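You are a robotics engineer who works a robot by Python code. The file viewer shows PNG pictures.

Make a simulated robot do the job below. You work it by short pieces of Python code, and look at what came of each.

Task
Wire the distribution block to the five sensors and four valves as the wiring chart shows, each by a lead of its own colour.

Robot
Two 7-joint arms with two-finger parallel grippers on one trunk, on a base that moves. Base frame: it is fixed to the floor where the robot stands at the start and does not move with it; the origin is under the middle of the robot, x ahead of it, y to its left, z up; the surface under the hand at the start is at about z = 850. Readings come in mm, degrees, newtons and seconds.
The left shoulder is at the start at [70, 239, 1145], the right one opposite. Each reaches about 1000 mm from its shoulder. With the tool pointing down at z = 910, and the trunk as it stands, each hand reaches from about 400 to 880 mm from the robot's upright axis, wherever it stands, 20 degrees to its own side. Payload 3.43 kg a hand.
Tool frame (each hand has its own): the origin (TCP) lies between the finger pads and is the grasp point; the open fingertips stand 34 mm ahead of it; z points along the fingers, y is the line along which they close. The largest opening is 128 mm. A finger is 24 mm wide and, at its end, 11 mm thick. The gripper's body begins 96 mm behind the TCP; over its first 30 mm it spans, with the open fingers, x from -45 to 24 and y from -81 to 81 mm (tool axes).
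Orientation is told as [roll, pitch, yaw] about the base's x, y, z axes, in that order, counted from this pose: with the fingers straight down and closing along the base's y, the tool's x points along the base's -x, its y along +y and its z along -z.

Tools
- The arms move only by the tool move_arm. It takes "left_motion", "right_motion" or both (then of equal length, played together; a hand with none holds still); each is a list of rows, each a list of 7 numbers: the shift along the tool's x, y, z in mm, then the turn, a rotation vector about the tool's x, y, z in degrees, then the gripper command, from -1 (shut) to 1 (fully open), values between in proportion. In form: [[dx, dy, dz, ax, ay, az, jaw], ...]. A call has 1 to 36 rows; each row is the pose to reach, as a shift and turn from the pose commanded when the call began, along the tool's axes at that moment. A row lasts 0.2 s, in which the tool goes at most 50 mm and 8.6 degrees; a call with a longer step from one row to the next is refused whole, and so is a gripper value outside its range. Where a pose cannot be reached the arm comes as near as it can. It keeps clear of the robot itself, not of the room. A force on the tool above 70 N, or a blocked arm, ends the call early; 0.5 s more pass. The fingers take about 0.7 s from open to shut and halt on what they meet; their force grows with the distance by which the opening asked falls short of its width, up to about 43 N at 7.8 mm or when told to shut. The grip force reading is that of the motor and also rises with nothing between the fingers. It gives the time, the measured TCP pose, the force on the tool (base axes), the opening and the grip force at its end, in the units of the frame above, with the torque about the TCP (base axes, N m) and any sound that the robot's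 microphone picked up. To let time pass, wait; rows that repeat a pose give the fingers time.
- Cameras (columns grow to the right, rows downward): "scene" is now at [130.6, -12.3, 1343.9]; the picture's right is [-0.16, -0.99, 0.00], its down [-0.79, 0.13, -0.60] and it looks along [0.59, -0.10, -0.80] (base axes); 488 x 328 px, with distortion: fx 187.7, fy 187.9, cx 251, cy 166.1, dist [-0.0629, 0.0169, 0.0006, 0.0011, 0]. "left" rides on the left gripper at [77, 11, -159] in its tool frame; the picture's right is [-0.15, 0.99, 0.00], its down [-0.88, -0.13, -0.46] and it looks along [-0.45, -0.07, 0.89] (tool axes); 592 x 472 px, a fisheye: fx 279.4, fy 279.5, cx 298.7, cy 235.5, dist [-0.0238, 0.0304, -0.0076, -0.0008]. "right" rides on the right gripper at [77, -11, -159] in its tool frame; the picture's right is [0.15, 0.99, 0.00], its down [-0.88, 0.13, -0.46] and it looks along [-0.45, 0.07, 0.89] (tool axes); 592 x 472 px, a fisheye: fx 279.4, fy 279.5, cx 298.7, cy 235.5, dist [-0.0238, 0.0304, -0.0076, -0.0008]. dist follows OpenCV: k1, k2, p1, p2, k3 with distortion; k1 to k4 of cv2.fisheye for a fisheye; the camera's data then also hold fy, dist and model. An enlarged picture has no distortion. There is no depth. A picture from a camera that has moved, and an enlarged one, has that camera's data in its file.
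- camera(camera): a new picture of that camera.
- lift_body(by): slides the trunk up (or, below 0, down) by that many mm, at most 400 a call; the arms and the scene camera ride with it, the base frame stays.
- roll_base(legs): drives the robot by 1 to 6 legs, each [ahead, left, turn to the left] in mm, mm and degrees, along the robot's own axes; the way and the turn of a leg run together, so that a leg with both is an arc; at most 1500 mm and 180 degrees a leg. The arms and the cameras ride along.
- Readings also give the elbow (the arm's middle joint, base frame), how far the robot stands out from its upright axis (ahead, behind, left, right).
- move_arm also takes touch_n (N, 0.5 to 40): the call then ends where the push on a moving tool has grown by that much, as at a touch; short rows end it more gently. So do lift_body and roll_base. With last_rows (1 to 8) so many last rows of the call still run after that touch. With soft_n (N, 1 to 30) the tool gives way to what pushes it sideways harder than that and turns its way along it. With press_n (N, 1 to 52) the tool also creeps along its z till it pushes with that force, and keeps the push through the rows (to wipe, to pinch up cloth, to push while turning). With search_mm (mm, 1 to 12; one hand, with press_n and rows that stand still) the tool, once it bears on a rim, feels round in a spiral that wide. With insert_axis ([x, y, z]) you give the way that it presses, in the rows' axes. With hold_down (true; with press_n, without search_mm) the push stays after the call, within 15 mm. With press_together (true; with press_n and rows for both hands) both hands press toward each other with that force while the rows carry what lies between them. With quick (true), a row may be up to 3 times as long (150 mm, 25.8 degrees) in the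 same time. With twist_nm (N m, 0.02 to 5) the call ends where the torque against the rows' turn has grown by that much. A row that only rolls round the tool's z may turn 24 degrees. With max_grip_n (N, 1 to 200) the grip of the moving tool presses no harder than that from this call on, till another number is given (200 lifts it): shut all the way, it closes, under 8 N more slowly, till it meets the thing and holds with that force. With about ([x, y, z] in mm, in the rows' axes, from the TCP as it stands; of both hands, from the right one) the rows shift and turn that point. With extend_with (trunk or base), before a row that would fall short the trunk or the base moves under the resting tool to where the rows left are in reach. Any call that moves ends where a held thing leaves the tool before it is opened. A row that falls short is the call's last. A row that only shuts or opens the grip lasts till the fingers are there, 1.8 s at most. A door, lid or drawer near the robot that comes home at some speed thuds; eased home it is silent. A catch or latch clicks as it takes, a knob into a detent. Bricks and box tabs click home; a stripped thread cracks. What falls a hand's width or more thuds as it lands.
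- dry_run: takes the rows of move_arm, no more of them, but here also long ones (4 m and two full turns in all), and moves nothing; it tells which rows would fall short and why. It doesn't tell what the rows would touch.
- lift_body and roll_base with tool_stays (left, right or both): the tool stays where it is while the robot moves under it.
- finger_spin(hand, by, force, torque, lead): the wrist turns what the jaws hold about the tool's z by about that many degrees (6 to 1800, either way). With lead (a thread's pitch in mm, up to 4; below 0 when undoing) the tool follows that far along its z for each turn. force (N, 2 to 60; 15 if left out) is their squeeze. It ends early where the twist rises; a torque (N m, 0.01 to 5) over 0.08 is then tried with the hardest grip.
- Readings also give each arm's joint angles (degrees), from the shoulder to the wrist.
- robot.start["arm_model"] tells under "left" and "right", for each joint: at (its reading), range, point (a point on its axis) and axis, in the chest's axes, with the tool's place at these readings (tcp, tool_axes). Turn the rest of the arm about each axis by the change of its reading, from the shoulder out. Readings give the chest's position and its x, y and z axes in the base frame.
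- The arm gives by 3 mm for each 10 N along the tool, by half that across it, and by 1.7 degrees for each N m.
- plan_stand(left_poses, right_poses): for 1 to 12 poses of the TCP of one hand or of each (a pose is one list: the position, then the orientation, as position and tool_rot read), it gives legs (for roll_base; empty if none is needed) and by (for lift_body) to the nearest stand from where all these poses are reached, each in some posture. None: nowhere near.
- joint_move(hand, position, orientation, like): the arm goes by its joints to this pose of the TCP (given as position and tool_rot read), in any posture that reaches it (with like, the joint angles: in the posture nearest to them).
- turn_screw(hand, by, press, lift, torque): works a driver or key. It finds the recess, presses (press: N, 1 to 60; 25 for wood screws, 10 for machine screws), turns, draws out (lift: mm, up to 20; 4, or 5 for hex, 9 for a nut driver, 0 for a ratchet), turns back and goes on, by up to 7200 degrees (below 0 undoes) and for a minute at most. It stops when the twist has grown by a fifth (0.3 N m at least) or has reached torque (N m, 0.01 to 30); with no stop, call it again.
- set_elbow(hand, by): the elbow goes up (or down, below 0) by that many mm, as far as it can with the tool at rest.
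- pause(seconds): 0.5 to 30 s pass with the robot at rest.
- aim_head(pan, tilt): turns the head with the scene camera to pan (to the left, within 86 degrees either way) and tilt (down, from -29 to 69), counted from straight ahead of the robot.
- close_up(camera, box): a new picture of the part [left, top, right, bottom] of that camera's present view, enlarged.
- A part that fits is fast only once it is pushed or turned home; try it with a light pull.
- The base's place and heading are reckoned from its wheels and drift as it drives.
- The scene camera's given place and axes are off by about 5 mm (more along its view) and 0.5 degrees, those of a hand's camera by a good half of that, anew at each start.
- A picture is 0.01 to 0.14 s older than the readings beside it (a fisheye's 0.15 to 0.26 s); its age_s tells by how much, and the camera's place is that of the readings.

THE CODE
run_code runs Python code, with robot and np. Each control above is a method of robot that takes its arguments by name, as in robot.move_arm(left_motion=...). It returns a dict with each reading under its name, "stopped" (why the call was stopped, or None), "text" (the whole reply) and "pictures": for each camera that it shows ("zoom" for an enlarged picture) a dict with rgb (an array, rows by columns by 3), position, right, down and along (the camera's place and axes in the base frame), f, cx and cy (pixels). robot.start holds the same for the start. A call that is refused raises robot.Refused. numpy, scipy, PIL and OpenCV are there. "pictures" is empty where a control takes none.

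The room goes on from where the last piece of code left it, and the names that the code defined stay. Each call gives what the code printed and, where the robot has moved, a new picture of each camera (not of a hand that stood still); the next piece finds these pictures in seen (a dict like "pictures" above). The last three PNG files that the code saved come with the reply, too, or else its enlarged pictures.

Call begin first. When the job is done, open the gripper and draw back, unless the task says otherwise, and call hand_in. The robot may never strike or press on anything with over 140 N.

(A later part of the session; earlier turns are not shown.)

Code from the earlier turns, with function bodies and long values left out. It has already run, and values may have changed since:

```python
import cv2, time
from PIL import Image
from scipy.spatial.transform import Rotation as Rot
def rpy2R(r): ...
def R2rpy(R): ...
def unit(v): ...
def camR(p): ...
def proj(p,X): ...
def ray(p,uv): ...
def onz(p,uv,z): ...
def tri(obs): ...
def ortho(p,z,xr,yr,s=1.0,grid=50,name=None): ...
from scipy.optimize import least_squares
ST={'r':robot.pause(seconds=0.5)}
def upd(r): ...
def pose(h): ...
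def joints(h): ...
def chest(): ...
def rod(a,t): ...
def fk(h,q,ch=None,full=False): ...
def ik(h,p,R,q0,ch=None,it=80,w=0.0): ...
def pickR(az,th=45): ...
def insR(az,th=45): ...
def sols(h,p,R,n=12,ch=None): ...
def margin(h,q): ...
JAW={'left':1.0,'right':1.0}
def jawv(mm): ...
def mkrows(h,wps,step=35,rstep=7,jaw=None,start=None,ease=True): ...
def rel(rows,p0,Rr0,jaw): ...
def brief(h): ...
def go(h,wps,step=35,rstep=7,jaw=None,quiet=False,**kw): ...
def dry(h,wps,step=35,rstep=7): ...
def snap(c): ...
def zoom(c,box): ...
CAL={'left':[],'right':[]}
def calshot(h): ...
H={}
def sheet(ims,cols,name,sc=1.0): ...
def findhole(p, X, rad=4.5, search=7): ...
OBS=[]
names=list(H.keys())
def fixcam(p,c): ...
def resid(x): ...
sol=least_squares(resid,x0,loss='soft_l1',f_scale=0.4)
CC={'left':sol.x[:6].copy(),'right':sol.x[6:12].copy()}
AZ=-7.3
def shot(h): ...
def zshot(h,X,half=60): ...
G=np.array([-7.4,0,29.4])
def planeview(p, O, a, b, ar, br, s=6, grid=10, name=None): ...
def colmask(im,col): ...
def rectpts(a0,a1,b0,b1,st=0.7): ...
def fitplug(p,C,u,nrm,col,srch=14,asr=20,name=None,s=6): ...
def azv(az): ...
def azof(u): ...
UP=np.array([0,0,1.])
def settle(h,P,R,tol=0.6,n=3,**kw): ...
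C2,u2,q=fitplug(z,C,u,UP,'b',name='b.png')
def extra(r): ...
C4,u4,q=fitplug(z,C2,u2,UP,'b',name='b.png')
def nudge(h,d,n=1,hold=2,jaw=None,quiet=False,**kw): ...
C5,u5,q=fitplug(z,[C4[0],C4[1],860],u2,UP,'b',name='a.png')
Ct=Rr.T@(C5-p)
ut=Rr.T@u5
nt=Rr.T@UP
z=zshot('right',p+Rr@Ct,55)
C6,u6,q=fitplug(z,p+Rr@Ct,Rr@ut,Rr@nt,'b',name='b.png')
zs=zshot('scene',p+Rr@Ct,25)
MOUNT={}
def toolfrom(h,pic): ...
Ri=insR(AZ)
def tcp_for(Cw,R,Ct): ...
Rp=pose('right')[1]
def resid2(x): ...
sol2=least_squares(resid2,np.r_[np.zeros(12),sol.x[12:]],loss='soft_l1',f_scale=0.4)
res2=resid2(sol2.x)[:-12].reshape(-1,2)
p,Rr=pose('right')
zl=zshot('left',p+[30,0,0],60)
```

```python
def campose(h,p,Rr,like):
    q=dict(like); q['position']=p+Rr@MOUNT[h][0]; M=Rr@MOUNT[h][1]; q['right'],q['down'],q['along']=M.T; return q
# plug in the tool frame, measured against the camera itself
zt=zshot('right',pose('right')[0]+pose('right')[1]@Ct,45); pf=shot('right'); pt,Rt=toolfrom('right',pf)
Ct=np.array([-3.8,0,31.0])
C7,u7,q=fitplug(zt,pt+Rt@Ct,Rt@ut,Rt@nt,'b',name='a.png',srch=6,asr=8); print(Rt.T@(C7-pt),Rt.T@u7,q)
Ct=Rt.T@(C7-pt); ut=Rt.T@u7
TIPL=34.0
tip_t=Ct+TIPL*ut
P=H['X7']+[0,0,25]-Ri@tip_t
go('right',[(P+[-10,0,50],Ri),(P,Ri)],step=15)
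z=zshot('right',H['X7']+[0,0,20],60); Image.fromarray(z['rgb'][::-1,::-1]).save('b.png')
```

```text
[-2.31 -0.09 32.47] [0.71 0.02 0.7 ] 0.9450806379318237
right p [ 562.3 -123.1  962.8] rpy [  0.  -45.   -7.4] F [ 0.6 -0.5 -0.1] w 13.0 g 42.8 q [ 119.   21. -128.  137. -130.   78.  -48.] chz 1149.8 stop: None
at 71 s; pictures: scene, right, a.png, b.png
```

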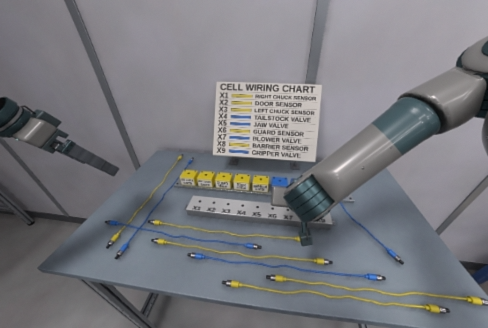

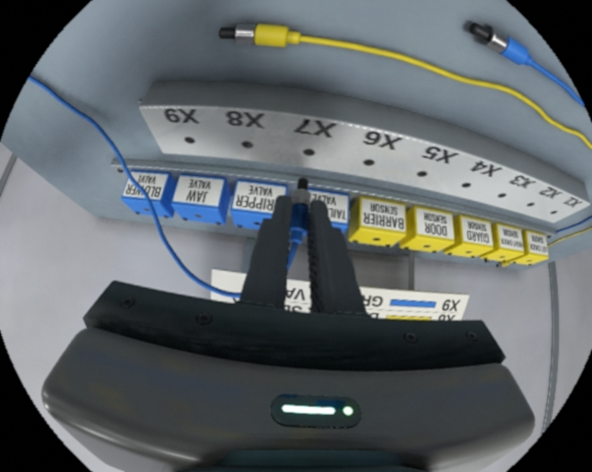

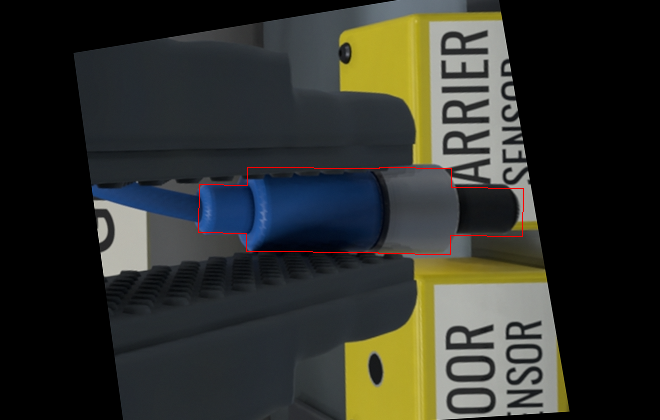

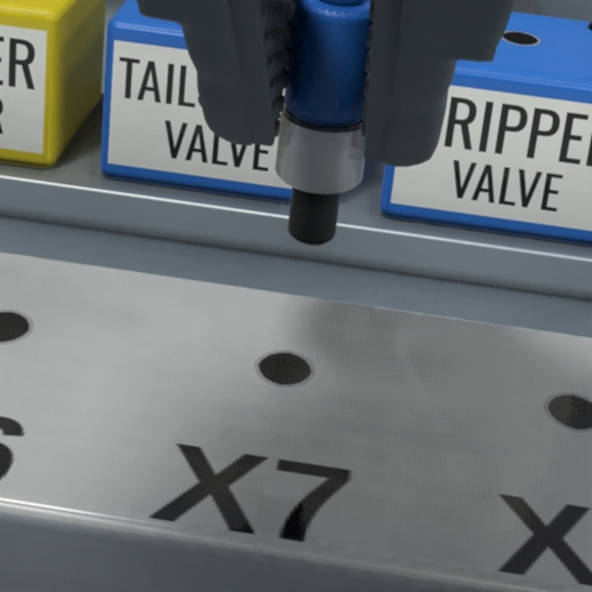

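```python
USED={}
def locate(h,verbose=True):
    # camera pose refined on the free sockets; gives the tool pose in the sockets' frame
    pf=shot(h); obs=[]
    for n,X in H.items():
        if n in USED: continue
        d=X-pf['position']
        if np.degrees(np.arccos(-d[2]/np.linalg.norm(d)))>72: continue
        f=findhole(pf,X,search=6)
        if f is not None: obs.append((n,f[0]))
    def rs(c):
        q=fixcam(pf,c); return np.r_[np.concatenate([(proj(q,H[n])-uv)/0.25 for n,uv in obs]) if obs else [],c[:3]/1.5,c[3:]/0.15]
    o=least_squares(rs,np.zeros(6),loss='soft_l1'); q=fixcam(pf,o.x)
    if verbose: print('  holes',[n for n,_ in obs],'shift',q['position']-pf['position'],'rot',o.x[3:],'res',np.abs(rs(o.x)[:-6]).max()*.25 if obs else None)
    return toolfrom(h,q),pf,q
(pt,Rt),pf,q=locate('right')
tipw=pt+Rt@tip_t; print('tip',tipw,'off',tipw-H['X7'],'axis',Rt@ut)
d=H['X7']+[0,0,3]-tipw
nudge('right',d,n=3)
(pt,Rt),pf,q=locate('right')
tipw=pt+Rt@tip_t; print('tip',tipw,'off',tipw-H['X7'],'axis',Rt@ut)
z=zshot('right',H['X7']+[0,0,10],35); Image.fromarray(z['rgb'][::-1,::-1]).save('a.png')
zl=zshot('left',H['X7']+[0,0,10],25); Image.fromarray(zl['rgb'][::-1,::-1]).save('b.png')
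```

```text
holes ['D5', 'X1', 'X2', 'X3', 'X4', 'X5', 'X6', 'X7', 'X8', 'X9'] shift [-0.26 -1.08 -0.42] rot [-0.15  0.18 -0.02] res 0.2973376520141642
tip [ 587.39 -125.11  907.5 ] off [-0.53 -0.84 26.5 ] axis [-0.    0.02 -1.  ]
right p [ 562.7 -120.9  938.7] rpy [  0.  -45.   -7.4] F [ 1.  -0.2  0.8] w 13.0 g 42.6 q [ 115.   21. -128.  136. -133.   80.  -47.] chz 1150.3 stop: None
  holes ['X2', 'X3', 'X4', 'X5', 'X6', 'X8', 'X9'] shift [ 0.84 -1.45  0.02] rot [-0.03  0.15 -0.08] res 0.2424489447807332
tip [ 588.46 -124.76  883.77] off [ 0.54 -0.48  2.77] axis [-0.    0.02 -1.  ]
at 73 s; pictures: scene, right, a.png, b.png
```

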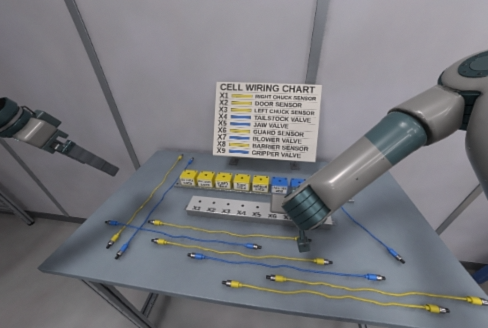

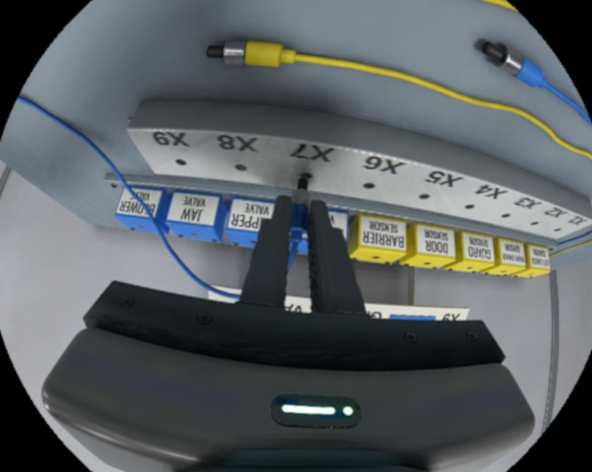

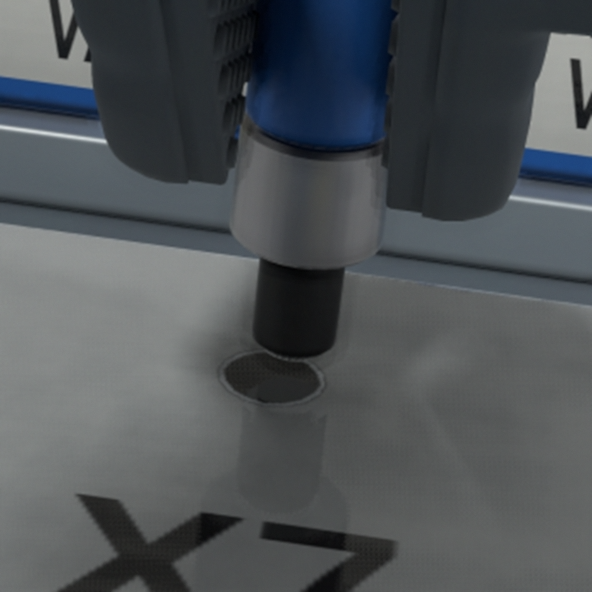

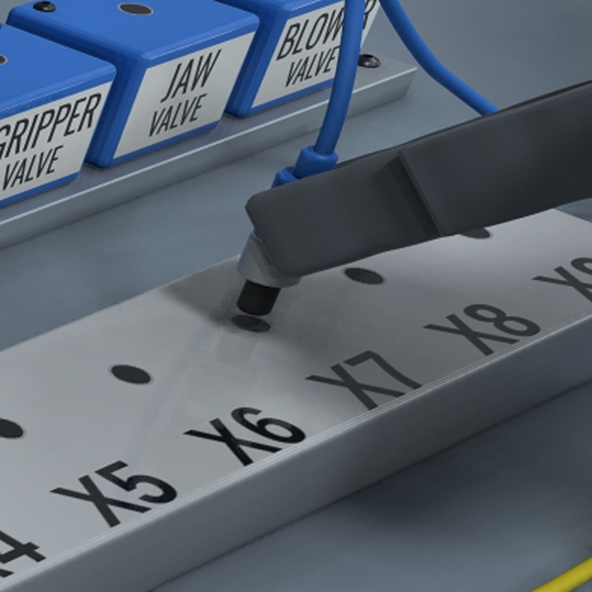

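```python
def refit(z,pf,q):
    D=camR(q)@camR(pf).T; z=dict(z); z['position']=z['position']+(q['position']-pf['position'])
    for k in ('right','down','along'): z[k]=D@z[k]
    return z
def circ(C,ax,r,n=40):
    ax=unit(ax); a=unit(np.cross(ax,[1,0.3,0.2])); b=np.cross(ax,a); t=np.linspace(0,2*np.pi,n)
    return np.asarray(C)+r*(np.cos(t)[:,None]*a+np.sin(t)[:,None]*b)
def overlay(z,curves,name=None,flip=True):
    im=z['rgb'].copy(); im=np.clip((im/255.)**0.7*255,0,255).astype(np.uint8)
    for c,col in curves: cv2.polylines(im,[np.round(proj(z,c)*16).astype(np.int32)],False,col,1,cv2.LINE_AA,4)
    if flip: im=np.ascontiguousarray(im[::-1,::-1])
    if name: Image.fromarray(im).save(name)
    return im
def plugcurves(Cw,uw):
    return [(circ(Cw+a*uw,uw,r),(255,0,0)) for a,r in ((34,3.2),(23,7.2),(11,7.2),(-11,7),(-19,4))]
cur=plugcurves(pt+Rt@Ct,Rt@ut)+[(circ(H['X7'],UP,4.4),(0,255,0))]
overlay(refit(z,pf,q),cur,'a.png')
_,pfl,ql=locate('left')
overlay(refit(zl,pfl,ql),cur,'b.png');
```

```text
holes ['D1', 'D2', 'X1', 'X2', 'X3', 'X4', 'X5', 'X6', 'X8'] shift [-0.06  0.13 -0.98] rot [ 0.01  0.02 -0.01] res 0.15937970227182063
at 73 s; pictures: a.png, b.png
```

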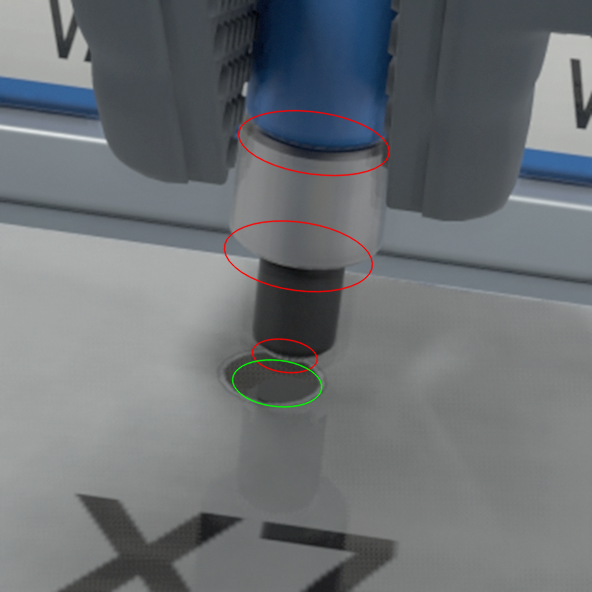

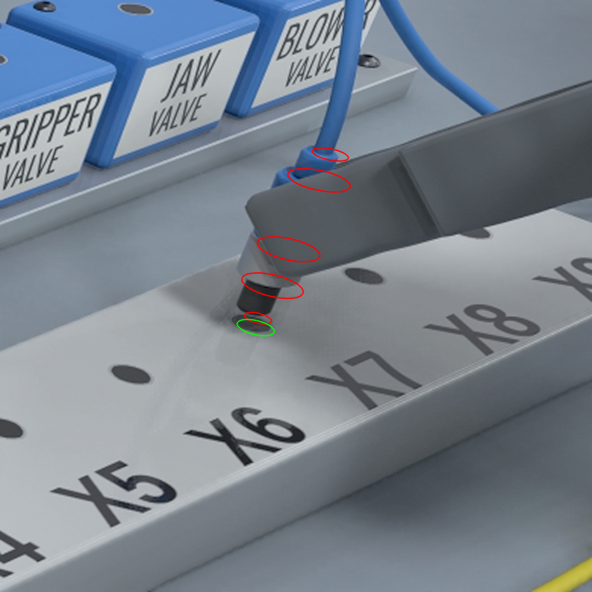

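```python
_zshot=zshot
def zshot(h,X,half=60):
    z=dict(_zshot(h,X,half)); k=z['f']/(279.4 if h!='scene' else 187.7)
    z['cx']=z['cx']+0.5*(k-1); z['cy']=z['cy']+0.5*(k-1); return z
nudge('right',[0.6,1.5,0],hold=2)
z=zshot('right',H['X7']+[0,0,10],35); (pt,Rt),pf,q=locate('right')
ut=unit([ut[0],0,ut[2]])
overlay(refit(z,pf,q),plugcurves(pt+Rt@Ct,Rt@ut)+[(circ(H['X7'],UP,4.4),(0,255,0))],'a.png')
nudge('right',[0,0,-18],n=15,hold=0,touch_n=6)
z=zshot('right',H['X7']+[0,0,10],35); overlay(z,[],'b.png');
(pt,Rt),pf,q=locate('right'); print(pt+Rt@(Ct+34*ut)-H['X7'])
```

```text
right p [ 564.9 -120.5  938.1] rpy [ -0.1 -45.   -7.4] F [0.2 0.  0. ] w 13.0 g 42.7 q [ 115.   21. -128.  136. -133.   80.  -47.] chz 1150.2 stop: None
  holes ['X2', 'X3', 'X4', 'X5', 'X6', 'X8', 'X9'] shift [ 1.27 -1.81 -0.23] rot [-0.03  0.17 -0.03] res 0.25972935084735127
  >> stopped in row 7 (right hand): the force on the tool changed by as much as was asked; the commanded pose now lies on the row's line, as far along as the tool got
right p [ 562.7 -121.4  932.9] rpy [ -0.1 -44.8  -7.5] F [-1.3  0.7 -1. ] w 13.0 g 42.7 q [ 115.   21. -128.  136. -134.   80.  -47.] chz 1150.2 stop: stopped in row 7 (right hand): the force on the tool changed by as much as was asked; the commanded pose now lies on the row's line, as far along as the tool got
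  holes ['X2', 'X3', 'X4', 'X5', 'X6', 'X8', 'X9'] shift [ 0.4  -1.56 -1.46] rot [ 0.02  0.16 -0.05] res 0.22705066424026654
[-0.    0.4  -3.33]
at 75 s; pictures: scene, right, a.png, b.png
```

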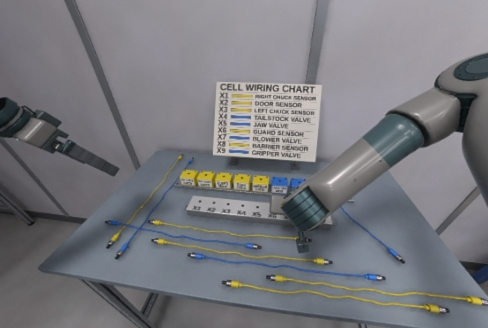

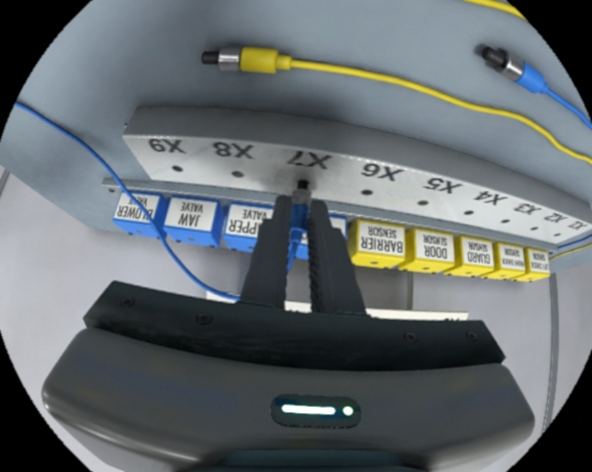

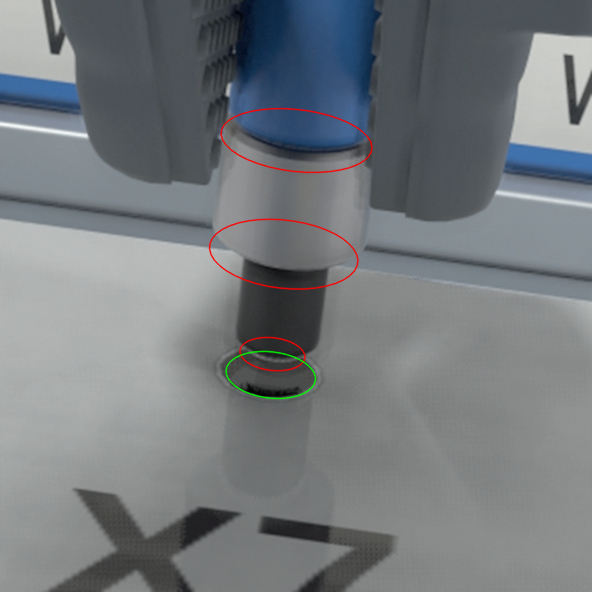

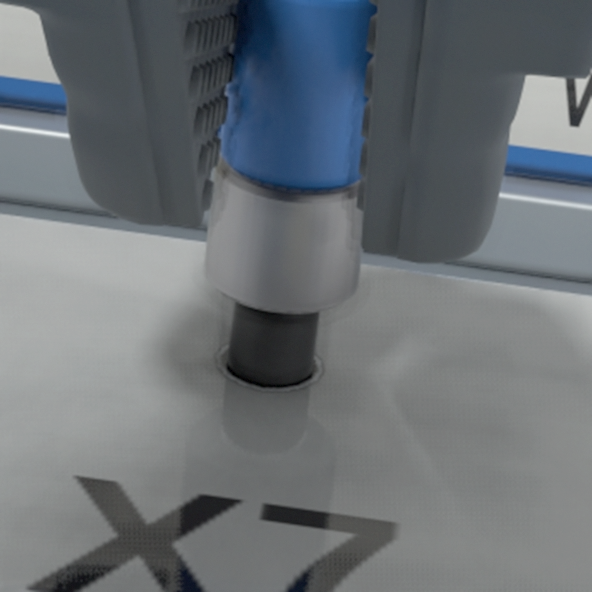

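```python
for i in range(10):
    r=nudge('right',[0,0,-1.5],hold=2,quiet=True)
    print(i,r['right_position'],r['right_force'],r['right_wrist_torque'],r['right_width'])
    if r['right_force'][2]>24 or np.hypot(*r['right_force'][:2])>12: break
z=zshot('right',H['X7']+[0,0,10],35); overlay(z,[],'b.png');
zl=zshot('left',H['X7']+[0,0,10],25); overlay(zl,[],'a.png');
```

```text
0 [562.6, -121.4, 932.5] [-2.1, 0.4, 1.9] [0.03, 0.07, -0.03] 13.0
1 [564.0, -119.5, 932.9] [-3.3, 0.3, 2.9] [0.01, 0.05, 0.04] 13.0
2 [565.2, -120.8, 930.4] [-3.7, -0.3, 4.4] [-0.03, 0.06, 0.0] 13.0
3 [562.3, -120.4, 930.3] [-1.3, -0.8, 3.0] [-0.04, -0.01, 0.02] 13.0
4 [562.2, -120.4, 930.1] [-1.8, -0.6, 5.9] [-0.03, -0.03, -0.03] 13.0
5 [562.3, -119.4, 928.2] [-2.0, -0.5, 6.2] [-0.04, -0.03, -0.02] 13.0
6 [562.5, -120.2, 928.7] [-3.7, 0.0, 9.2] [-0.07, -0.05, -0.02] 13.0
7 [562.5, -120.9, 926.9] [-2.4, -0.5, 10.3] [-0.04, -0.15, -0.02] 13.0
8 [563.1, -119.1, 925.1] [-1.6, 0.0, 7.1] [-0.05, -0.13, 0.0] 13.0
  >> heard: snap
9 [562.5, -119.6, 922.8] [-3.7, 0.2, 9.5] [-0.02, -0.09, -0.02] 13.0
at 82 s; pictures: scene, right, b.png, a.png
```

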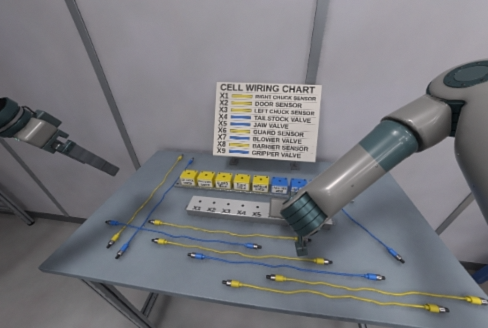

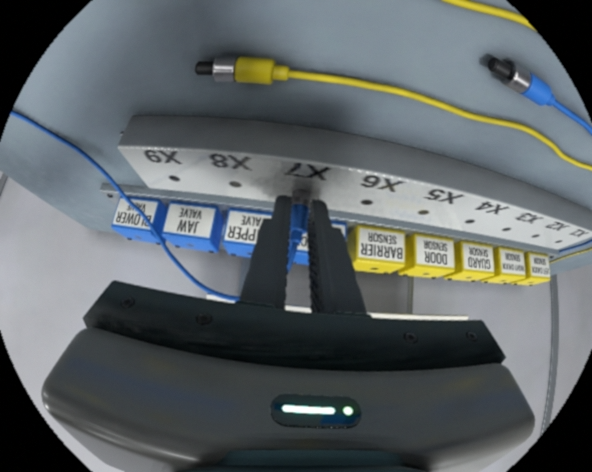

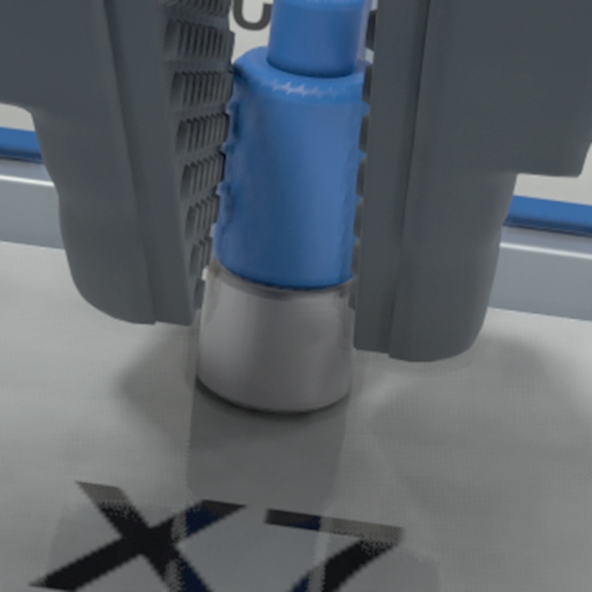

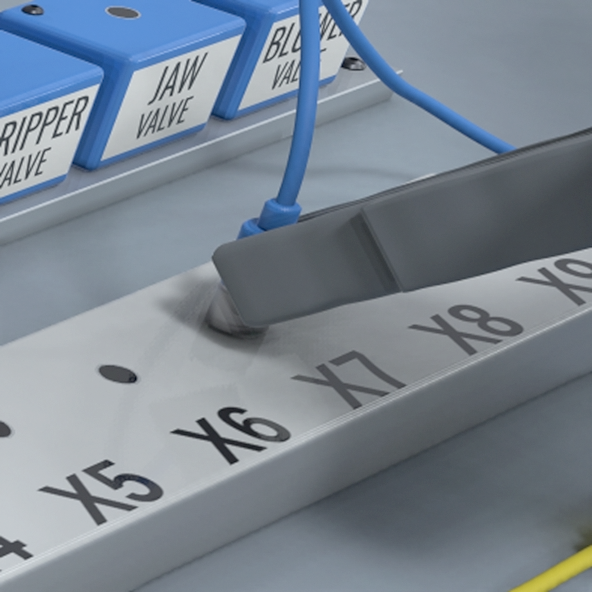

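```python
for dz in (-1.5,2,2,1,1):
    r=nudge('right',[0,0,dz],hold=3,quiet=True)
    print(dz,r['right_position'],r['right_force'])
    if r['right_force'][2]<-3: break
z=zshot('right',H['X7']+[0,0,10],35); overlay(z,[],'b.png');
```

```text
-1.5 [562.3, -119.5, 922.6] [-4.0, -0.8, 15.5]
2 [562.4, -119.5, 922.6] [-4.0, 0.5, 11.2]
2 [562.8, -119.6, 922.9] [-3.0, 0.3, 3.0]
1 [562.8, -119.6, 922.9] [-2.7, 1.4, 3.4]
1 [562.9, -119.7, 923.0] [-0.5, 0.7, -1.7]
at 87 s; pictures: scene, b.png
```

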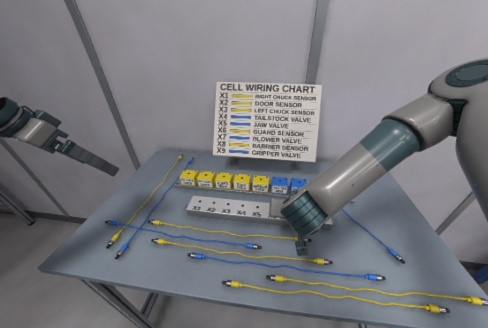

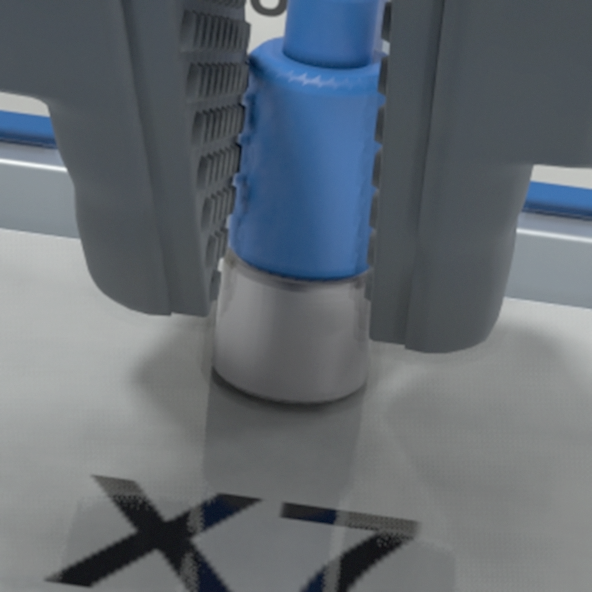

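```python
for dz in (1,1):
    r=nudge('right',[0,0,dz],hold=3,quiet=True)
    print(dz,r['right_position'],r['right_force'])
    if r['right_force'][2]<-4: break
r=nudge('right',[0,0,-2],hold=2)
nudge('right',[0,0,0],hold=2,jaw=jawv(26))
p,Rr=pose('right')
nudge('right',-Rr[:,2]*60,n=5,hold=0,touch_n=8)
USED['X7']='b'
p,Rr=pose('right')
go('right',[(p+[-30,0,70],Rr)])
```

```text
1 [562.9, -119.7, 923.0] [-0.7, 0.5, -1.2]
1 [563.0, -119.7, 923.1] [-0.3, -0.2, -3.9]
right p [ 562.3 -119.5  924.2] rpy [ -0.2 -44.8  -7.5] F [-3.3  0.9 -1.1] w 13.0 g 43.0 q [ 113.   20. -129.  136. -135.   81.  -47.] chz 1150.7 stop: None
right p [ 563.7 -120.3  922.6] rpy [ -0.2 -45.2  -7.5] F [ 0.5 -1.1  0.7] w 26.1 g 0.1 q [ 113.   20. -129.  136. -136.   81.  -46.] chz 1150.7 stop: None
right p [ 520.8 -114.5  965.2] rpy [ -0.2 -45.2  -7.5] F [ 0.3 -0.4  0.9] w 26.1 g 0.1 q [ 118.   19. -125.  143. -128.   85.  -43.] chz 1150.6 stop: None
  >> right hand out of reach, approached as far as the arm can: row 2 (row 2: joint 4 at its end (1 is at the shoulder); short by 18.0 mm and 0.0 degrees)
right p [ 510.1 -113.4  997.6] rpy [ -0.1 -44.6  -7.2] F [ 0.  -0.6 -0.5] w 26.1 g 0.1 q [ 122.   20. -121.  144. -122.   84.  -44.] chz 1150.6 stop: None
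at 94 s; pictures: scene, right
```

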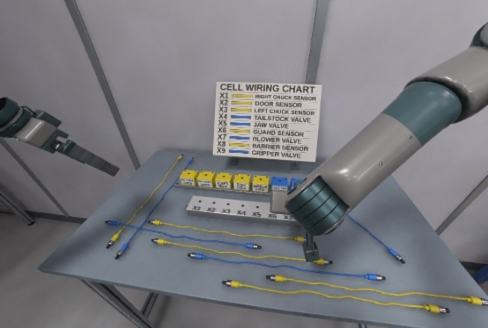

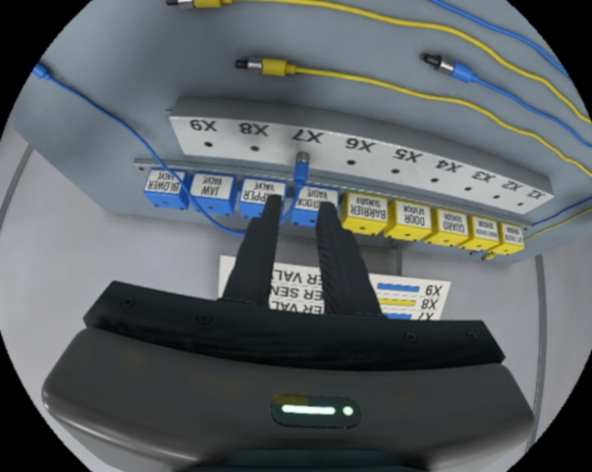

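```python
r=upd(robot.lift_body(by=100)); extra(r); brief('right'); brief('left')
PARK={'left':((540,420,1180),insR(-25,60)),'right':((480,-480,1180),insR(10,60))}
go('right',[((530,-250,1150),insR(0,55)),PARK['right']])
upd(robot.aim_head(pan=-7,tilt=48))
zs=zshot('scene',[560,-280,870],75); Image.fromarray(zs['rgb']).save('a.png')
ortho(shot('right'),860,(250,800),(-650,50),1.5,name='b.png');
```

```text
right p [ 510.8 -113.8 1097.4] rpy [ -0.2 -44.6  -7.2] F [0.  0.  0.2] w 26.1 g 0.1 q [ 122.   20. -122.  144. -122.   84.  -44.] chz 1250.9 stop: None
left p [ 540.8  422.2 1217.4] rpy [ -0.4 -30.1 -24.5] F [ 0.4 -0.7  0.4] w 128.0 g 0.0 q [ 106.   79.  -78.  117.  -82.   83. -164.] chz 1250.9 stop: None
  >> right hand out of reach, approached as far as the arm can: row 1 (row 1: joint 4 at its end (1 is at the shoulder); short by 20.0 mm and 2.0 degrees)
right p [ 511.7 -121.5 1099.3] rpy [ -0.4 -44.1  -7.1] F [0.7 0.1 0.6] w 26.1 g 0.1 q [ 123.   22. -122.  144. -122.   83.  -46.] chz 1249.9 stop: None
at 98 s; pictures: scene, right, left, a.png, b.png
```

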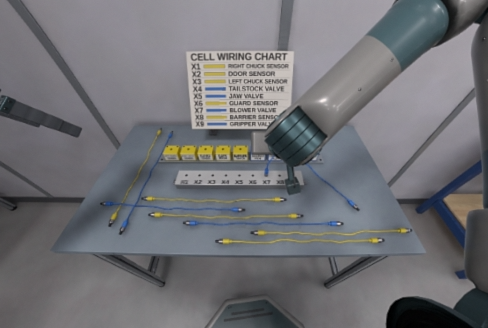

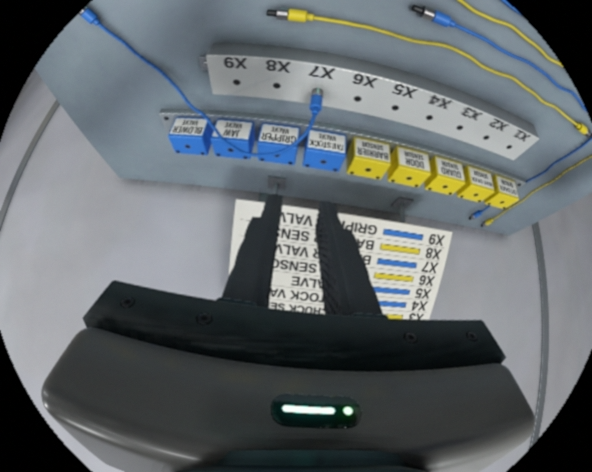

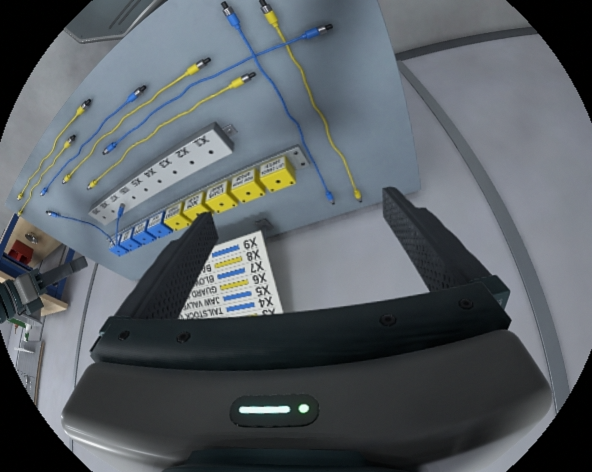

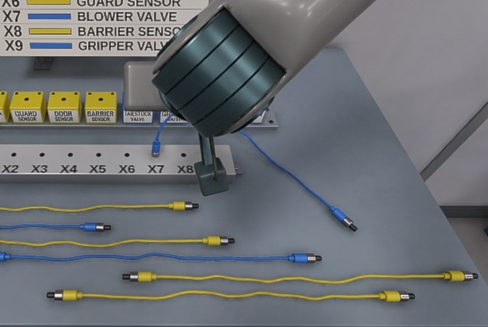

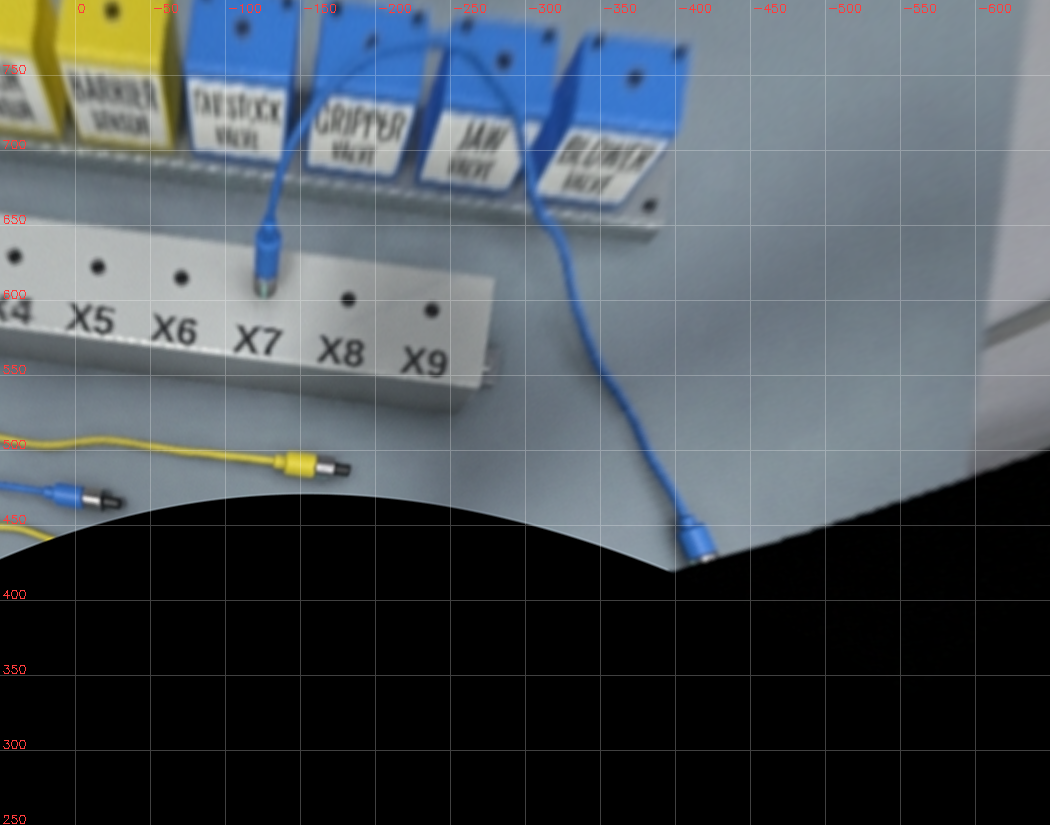

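```python
def chz(z,dx=0,dy=0):
    c,C=chest(); return np.array([c[0]+dx,c[1]+dy,z]),C
def track(h,q,wps,ch=None):
    p,Rr=fk(h,q,ch); worst=99
    for pp,RR in mkrows(h,wps,40,8,start=(p,Rr)):
        q,ep,er=ik(h,pp,RR,q,ch,it=15,w=0.1)
        if ep>3 or er>1.5: return None,(pp,R2rpy(RR),q)
        worst=min(worst,margin(h,q))
    return q,worst
def plan(h,C,az,sock,iaz,th=45,ch=None,n=10):
    Rp=pickR(az,th); Ri=insR(iaz,th); Pp=np.array(C,float)-Rp@G; Pi=H[sock]+[0,0,23]-Ri@G
    out=[]
    for q in sols(h,Pp,Rp,n,ch):
        e=fk(h,q,ch,True)[2][3]
        if e[2]<1000: continue
        q2,w=track(h,q,[(Pp+[0,0,110],Rp),(Pi+[0,0,90],Ri),(Pi,Ri)],ch)
        print(h,'pick q',q.round(),'m',margin(h,q).round(),'elbow',e.round(),'->',(q2.round(),round(w)) if q2 is not None else ('FAIL',w[1].round(),w[2].round()))
        out.append(q)
    return out
for h in ('right','left'):
    for iaz in (-7,-40):
        print('--',h,iaz); plan(h,(438,-413,860),-143,'D9',iaz)
```

```text
-- right -7
right pick q [  87.   46. -118.   98.  -84.  104. -164.] m 8.0 elbow [ 389. -523. 1221.] -> (array([  73.,   58.,  -91.,  119., -151.,   69.,  -98.]), 4)
right pick q [ 99. -23. 138.  98.  24.  50. 118.] m 0.0 elbow [ 471.  -90. 1290.] -> (array([110., -23., 144., 119., 155.,  53.,  55.]), 0)
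-- right -40
right pick q [  87.   46. -118.   98.  -84.  104. -164.] m 8.0 elbow [ 389. -523. 1221.] -> (array([  91.,   40., -115.,  112., -139.,   89.,  -58.]), 4)
right pick q [  87.   45. -118.   98.   96. -104.   16.] m 11.0 elbow [ 390. -522. 1222.] -> (array([  80.,   43., -100.,  112.,   36.,  -95.,  113.]), 6)
-- left -7
-- left -40
at 98 s; pictures: none, as the robot has not moved
```

```python
CMD={}
def cmd(h):
    p,Rr=pose(h)
    if h in CMD:
        pc,Rc=CMD[h]
        if np.linalg.norm(pc-p)<6 and np.degrees(np.linalg.norm(Rot.from_matrix(Rc.T@Rr).as_rotvec()))<1.5: return pc,Rc
    CMD[h]=(p,Rr); return p,Rr
LOG=[]
def extra(r):
    keys=('time','left_','right_','trunk travel','robot x','stands out','chest ','head pan','left joints allow','right joints allow')
    t=[l for l in r['text'].split('\n') if l.strip() and not l.startswith(keys)]
    if t: print('  >>',' | '.join(t)[:260])
    LOG.extend(t)
def brief(h):
    r=ST['r']
    print(h,'p',np.array(r[h+'_position']),'rpy',np.array(r[h+'_tool_rot']),'F',np.array(r[h+'_force']),'w',r[h+'_width'],'g',r[h+'_gripper_force'],'q',np.array(r[h+'_joint angles']).round(),'chz',r['chest position'][2],'STOP' if r['stopped'] else '')
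def go(h,wps,step=35,rstep=7,jaw=None,quiet=False,hold=0,**kw):
    if jaw is not None: JAW[h]=jaw
    rows=mkrows(h,wps,step,rstep,start=cmd(h)); rows+=[rows[-1]]*hold
    while rows:
        k=36 if len(rows)<=36 else 30
        part,rows=rows[:k],rows[k:]
        p0,Rr0=cmd(h)
        r=upd(robot.move_arm(**{h+'_motion':rel(part,p0,Rr0,JAW[h])},**kw))
        extra(r)
        if r['stopped'] or 'out of reach' in r['text']:
            CMD.pop(h,None); r['stopped']=r['stopped'] or 'short'; break
        CMD[h]=part[-1]
    if not quiet: brief(h)
    return r
def nudge(h,d,n=1,hold=2,jaw=None,quiet=False,R=None,**kw):
    p,Rr=cmd(h); d=np.array(d,float)
    return go(h,[(p+d,Rr if R is None else R)],step=max(np.linalg.norm(d)/n,1e-3)*1.0001,jaw=jaw,quiet=quiet,hold=hold,**kw)
def dry(h,wps,step=35,rstep=7):
    rows=mkrows(h,wps,150,25,start=cmd(h)); p0,Rr0=cmd(h)
    r=robot.dry_run(**{h+'_motion':rel(rows,p0,Rr0,JAW[h])}); print('dry:',r['text']); return r['text'].startswith('every row is in reach')
ZP=860.
R=pickR(-143); P=np.array([438,-413,ZP+70])-R@G
w=[((560,-200,1110),insR(0,65)),((520,-340,1080),rpy2R((0,10,20))),(P+[0,0,50],R),(P,R)]
print(track('right',joints('right'),w))
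if dry('right',w):
    go('right',w,jaw=jawv(28))
    z=zshot('right',[438,-413,ZP],55)
    C,u,q=fitplug(z,[438,-413,ZP],azv(-143),UP,'b',name='a.png'); print(C,azof(u),q)
```

```text
(array([  95.89,   47.16, -119.45,  102.63,  -78.4 ,  107.73, -163.2 ]), np.float64(3.5674362336900742))
dry: every row is in reach
right p [ 452.5 -402.9  955.7] rpy [-0.2 45.2 37. ] F [-0.1 -0.4 -0.1] w 28.2 g 0.2 q [ 103.   44. -131.  103.  -74.  100. -164.] chz 1253.8 
[ 439.38 -416.58  860.  ] -155.8663447249144 1.0468804836273193
at 103 s; pictures: scene, right, a.png
```

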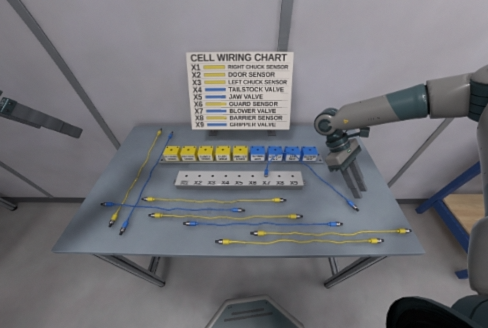

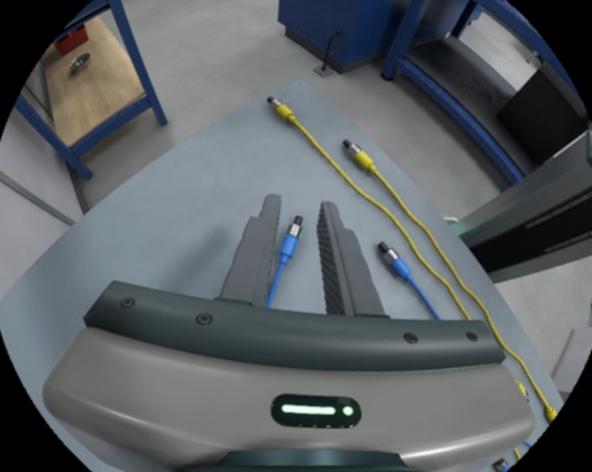

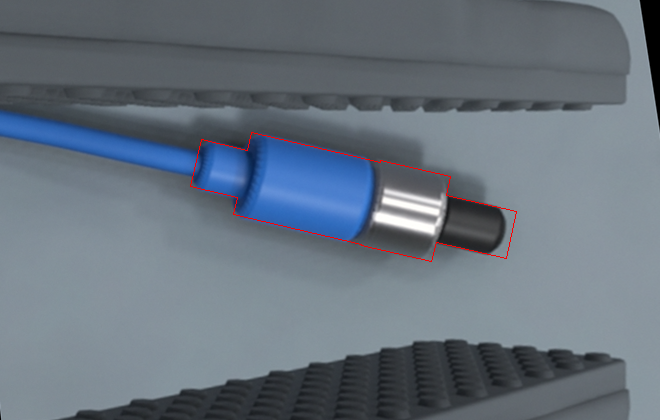

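```python
HELD={}
def seeplug(h,C,u,col,name=None,srch=10,asr=16,half=55,zp=None):
    # plug on the table; gives it in the commanded frame, measured against the camera
    pf=shot(h); z=zshot(h,C,half); pt,Rt=toolfrom(h,pf); pc,Rc=cmd(h)
    Cc=np.array([C[0],C[1],(ZP if zp is None else zp)+pt[2]-pc[2]])
    C2,u2,q=fitplug(z,Cc,u,UP,col,srch=srch,asr=asr,name=name)
    Cw=pc+Rc@(Rt.T@(C2-pt)); uw=Rc@(Rt.T@u2); uw[2]=0
    return Cw,unit(uw),q
GP=np.array([-5.8,0,30.0])   # where the plug's middle should lie in the tool, at 45 degrees
def gpt(th):
    t=np.radians(th); up=np.array([np.sin(t),0,-np.cos(t)]); u=np.array([np.cos(t),0,np.sin(t)])
    return np.array([-12,0,34.])+7.5*up+1.5*u
def approach(h,C,u,col,th=45,jaw=26):
    g=gpt(th)
    for hz,nm in ((28,None),(9,'a.png')):
        R=pickR(azof(u),th); P=np.array([C[0],C[1],ZP+hz])-R@g
        r=go(h,[(P,R)],step=12,rstep=5,jaw=jawv(jaw),quiet=True,hold=1,**({'touch_n':5} if hz<20 else {}))
        if r['stopped']: brief(h); return None
        C,u,q=seeplug(h,C,u,col,nm); print('  plug',C,round(azof(u),1),round(q,2))
        if q<0.7: print('poor fit'); return None
    return C,u
def grab(h,C,u,col,th=45):
    g=gpt(th); R=pickR(azof(u),th); P=np.array([C[0],C[1],ZP])-R@g
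    go(h,[(P+[0,0,5],R)],step=4,quiet=True)
    r=go(h,[(P+[0,0,-5],R)],step=1.0,touch_n=2.5,quiet=True); print('  touch z',r[h+'_position'][2],'expected',P[2].round(1),'F',r[h+'_force'])
    r=nudge(h,[0,0,0],hold=3,jaw=-1)
    t=np.radians(th); HELD[h]=dict(col=col,th=th,C=g.copy(),u=np.array([np.cos(t),0,np.sin(t)]),n=np.array([np.sin(t),0,-np.cos(t)]))
    return 11.5<r[h+'_width']<15
def inhand(h,name='b.png'):
    d=HELD[h]; pf=shot(h); pt,Rt=toolfrom(h,pf); z=zshot(h,pt+Rt@(d['C']+8*d['u']),42)
    C,u,q=fitplug(z,pt+Rt@d['C'],Rt@d['u'],Rt@d['n'],d['col'],name=name,srch=6,asr=8)
    d['C']=Rt.T@(C-pt); print('  in hand',d['C'],Rt.T@u,round(q,2)); return q
a=approach('right',C,u,'b')
if a and grab('right',*a,'b'):
    nudge('right',[0,0,25],n=3); inhand('right')
```

```text
plug [ 437.4  -416.87  859.86] -155.9 1.01
  plug [ 437.76 -416.57  859.87] -156.1 1.0
  >> stopped in row 10 (right hand): the force on the tool changed by as much as was asked; the commanded pose now lies on the row's line, as far along as the tool got
  touch z 882.6 expected 885.0 F [0.7, 0.5, 0.1]
right p [ 453.  -408.4  882.8] rpy [-0.1 45.  24.1] F [ 0.6 -0.2  2.2] w 13.4 g 43.0 q [  92.   46. -125.   94.  -74.   98. -160.] chz 1245.0 
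right p [ 453.3 -409.1  907.2] rpy [ 0.1 44.9 24.2] F [ 0.6 -0.3 -0.3] w 13.4 g 43.3 q [  94.   47. -124.   96.  -73.  101. -160.] chz 1245.0 
  in hand [-5.01 -0.47 30.38] [ 0.71 -0.    0.71] 0.94
at 112 s; pictures: scene, right, a.png, b.png
```

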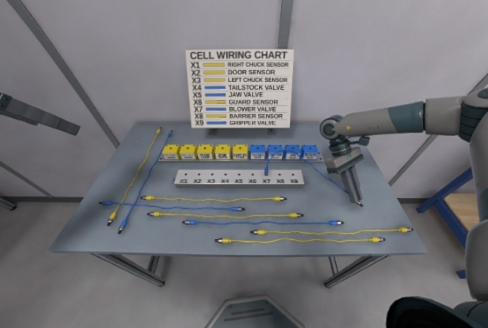

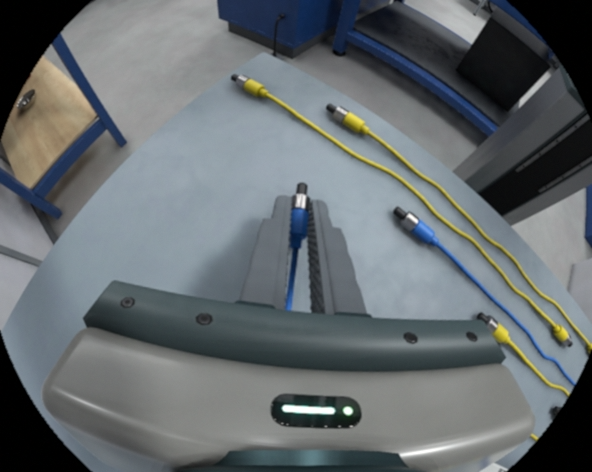

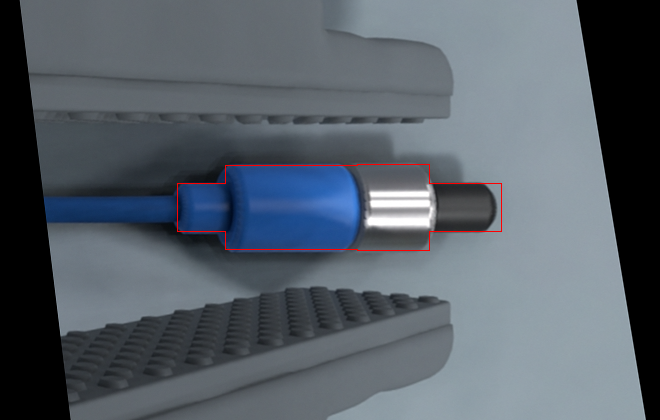

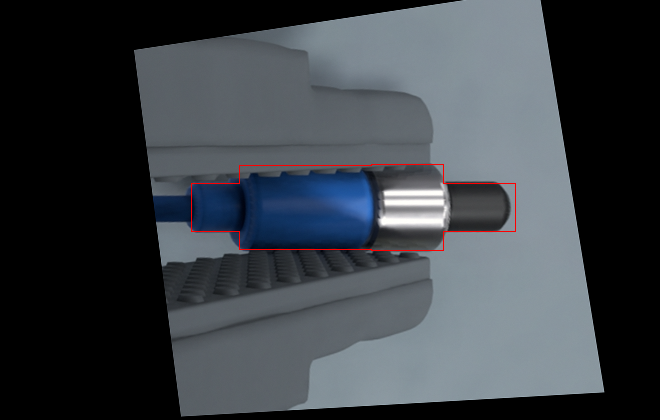

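```python
TIPL=33.0
def tiptool(h): d=HELD[h]; return d['C']+TIPL*d['u']
def above(h,sock,iaz,hz,d=(0,0)):
    R=insR(iaz,HELD[h]['th']); return H[sock]+[d[0],d[1],hz]-R@tiptool(h),R
p,Rr=cmd('right')
Pi,Ri=above('right','D9',10,30)
w=[(p+[20,0,70],Rr),((570,-400,1030),Ri),(Pi+[0,0,30],Ri),(Pi,Ri)]
print(track('right',joints('right'),w))
if dry('right',w):
    go('right',w,step=18,rstep=5)
    zs=zshot('scene',[620,-220,930],60); Image.fromarray(zs['rgb']).save('a.png')
    zl=zshot('left',[640,-220,940],50); overlay(zl,[],'b.png')
```

```text
(array([  73.34,   64.98,  -84.11,  118.56, -136.93,   55.36, -123.26]), np.float64(4.212965094088645))
dry: every row is in reach
right p [ 660.6 -336.7  988.7] rpy [  0.  -45.3  10.1] F [0.3 0.6 0.2] w 13.4 g 43.0 q [  95.   64. -112.  119. -140.   48. -112.] chz 1245.9
at 119 s; pictures: scene, right, a.png, b.png
```

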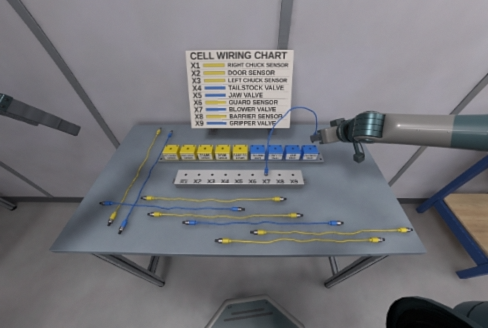

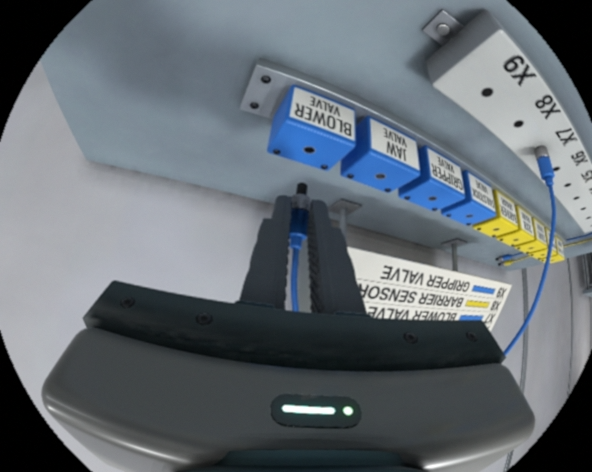

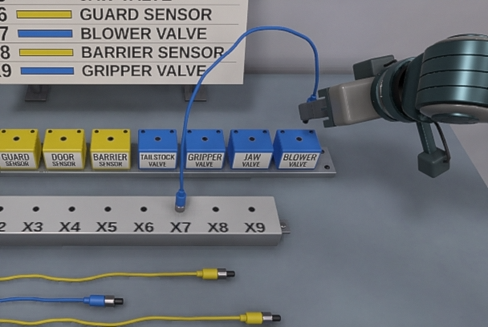

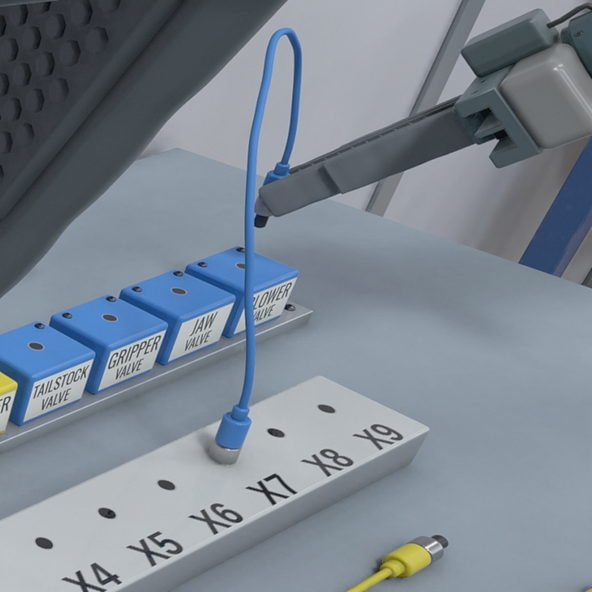

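```python
def tipoff(h,sock,verbose=True):
    (pt,Rt),pf,q=locate(h,verbose); return pt+Rt@tiptool(h)-H[sock],(pt,Rt),pf,q
def showtip(h,sock,name,loc=None):
    off,(pt,Rt),pf,q=loc if loc is not None else tipoff(h,sock,False)
    d=HELD[h]; z=zshot(h,H[sock]+[0,0,10],35); Cw=pt+Rt@d['C']; uw=Rt@d['u']
    cur=[(circ(Cw+a*uw,uw,r),(255,0,0)) for a,r in ((TIPL,3.2),(21.5,7.2))]+[(circ(H[sock],UP,4.4),(0,255,0))]
    overlay(refit(z,pf,q),cur,name)
def align(h,sock,hz=3):
    for i in range(3):
        loc=tipoff(h,sock); off=loc[0]; print('  off',off)
        d=np.array([0,0,hz])-off
        if np.hypot(*d[:2])<0.6 and abs(d[2])<1.5: break
        r=nudge(h,d,n=int(max(1,np.ceil(np.linalg.norm(d)/5))),hold=1,quiet=True,touch_n=5)
        if r['stopped']: brief(h); loc=None; break
        loc=None
    showtip(h,sock,'a.png',loc)
align('right','D9')
zl=zshot('left',H['D9']+[0,0,15],25); overlay(zl,[],'b.png');
```

```text
holes ['D5', 'D6', 'D7', 'D8', 'D9', 'X4', 'X5', 'X6', 'X8', 'X9'] shift [-1.65 -2.07  0.84] rot [-0.27  0.03 -0.22] res 0.3969922626573634
  off [ 0.1  -2.22 33.36]
  holes ['D7', 'D8', 'X5', 'X6', 'X8', 'X9'] shift [-0.8  -1.38 -0.17] rot [-0.26 -0.05 -0.18] res 0.44587351997552105
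  off [ 0.52 -0.34  4.91]
  holes ['D7', 'D8', 'X5', 'X6', 'X8', 'X9'] shift [-0.88 -0.53  0.49] rot [-0.32  0.   -0.19] res 0.4621876024633593
  off [0.85 0.07 2.95]
at 122 s; pictures: scene, right, a.png, b.png
```

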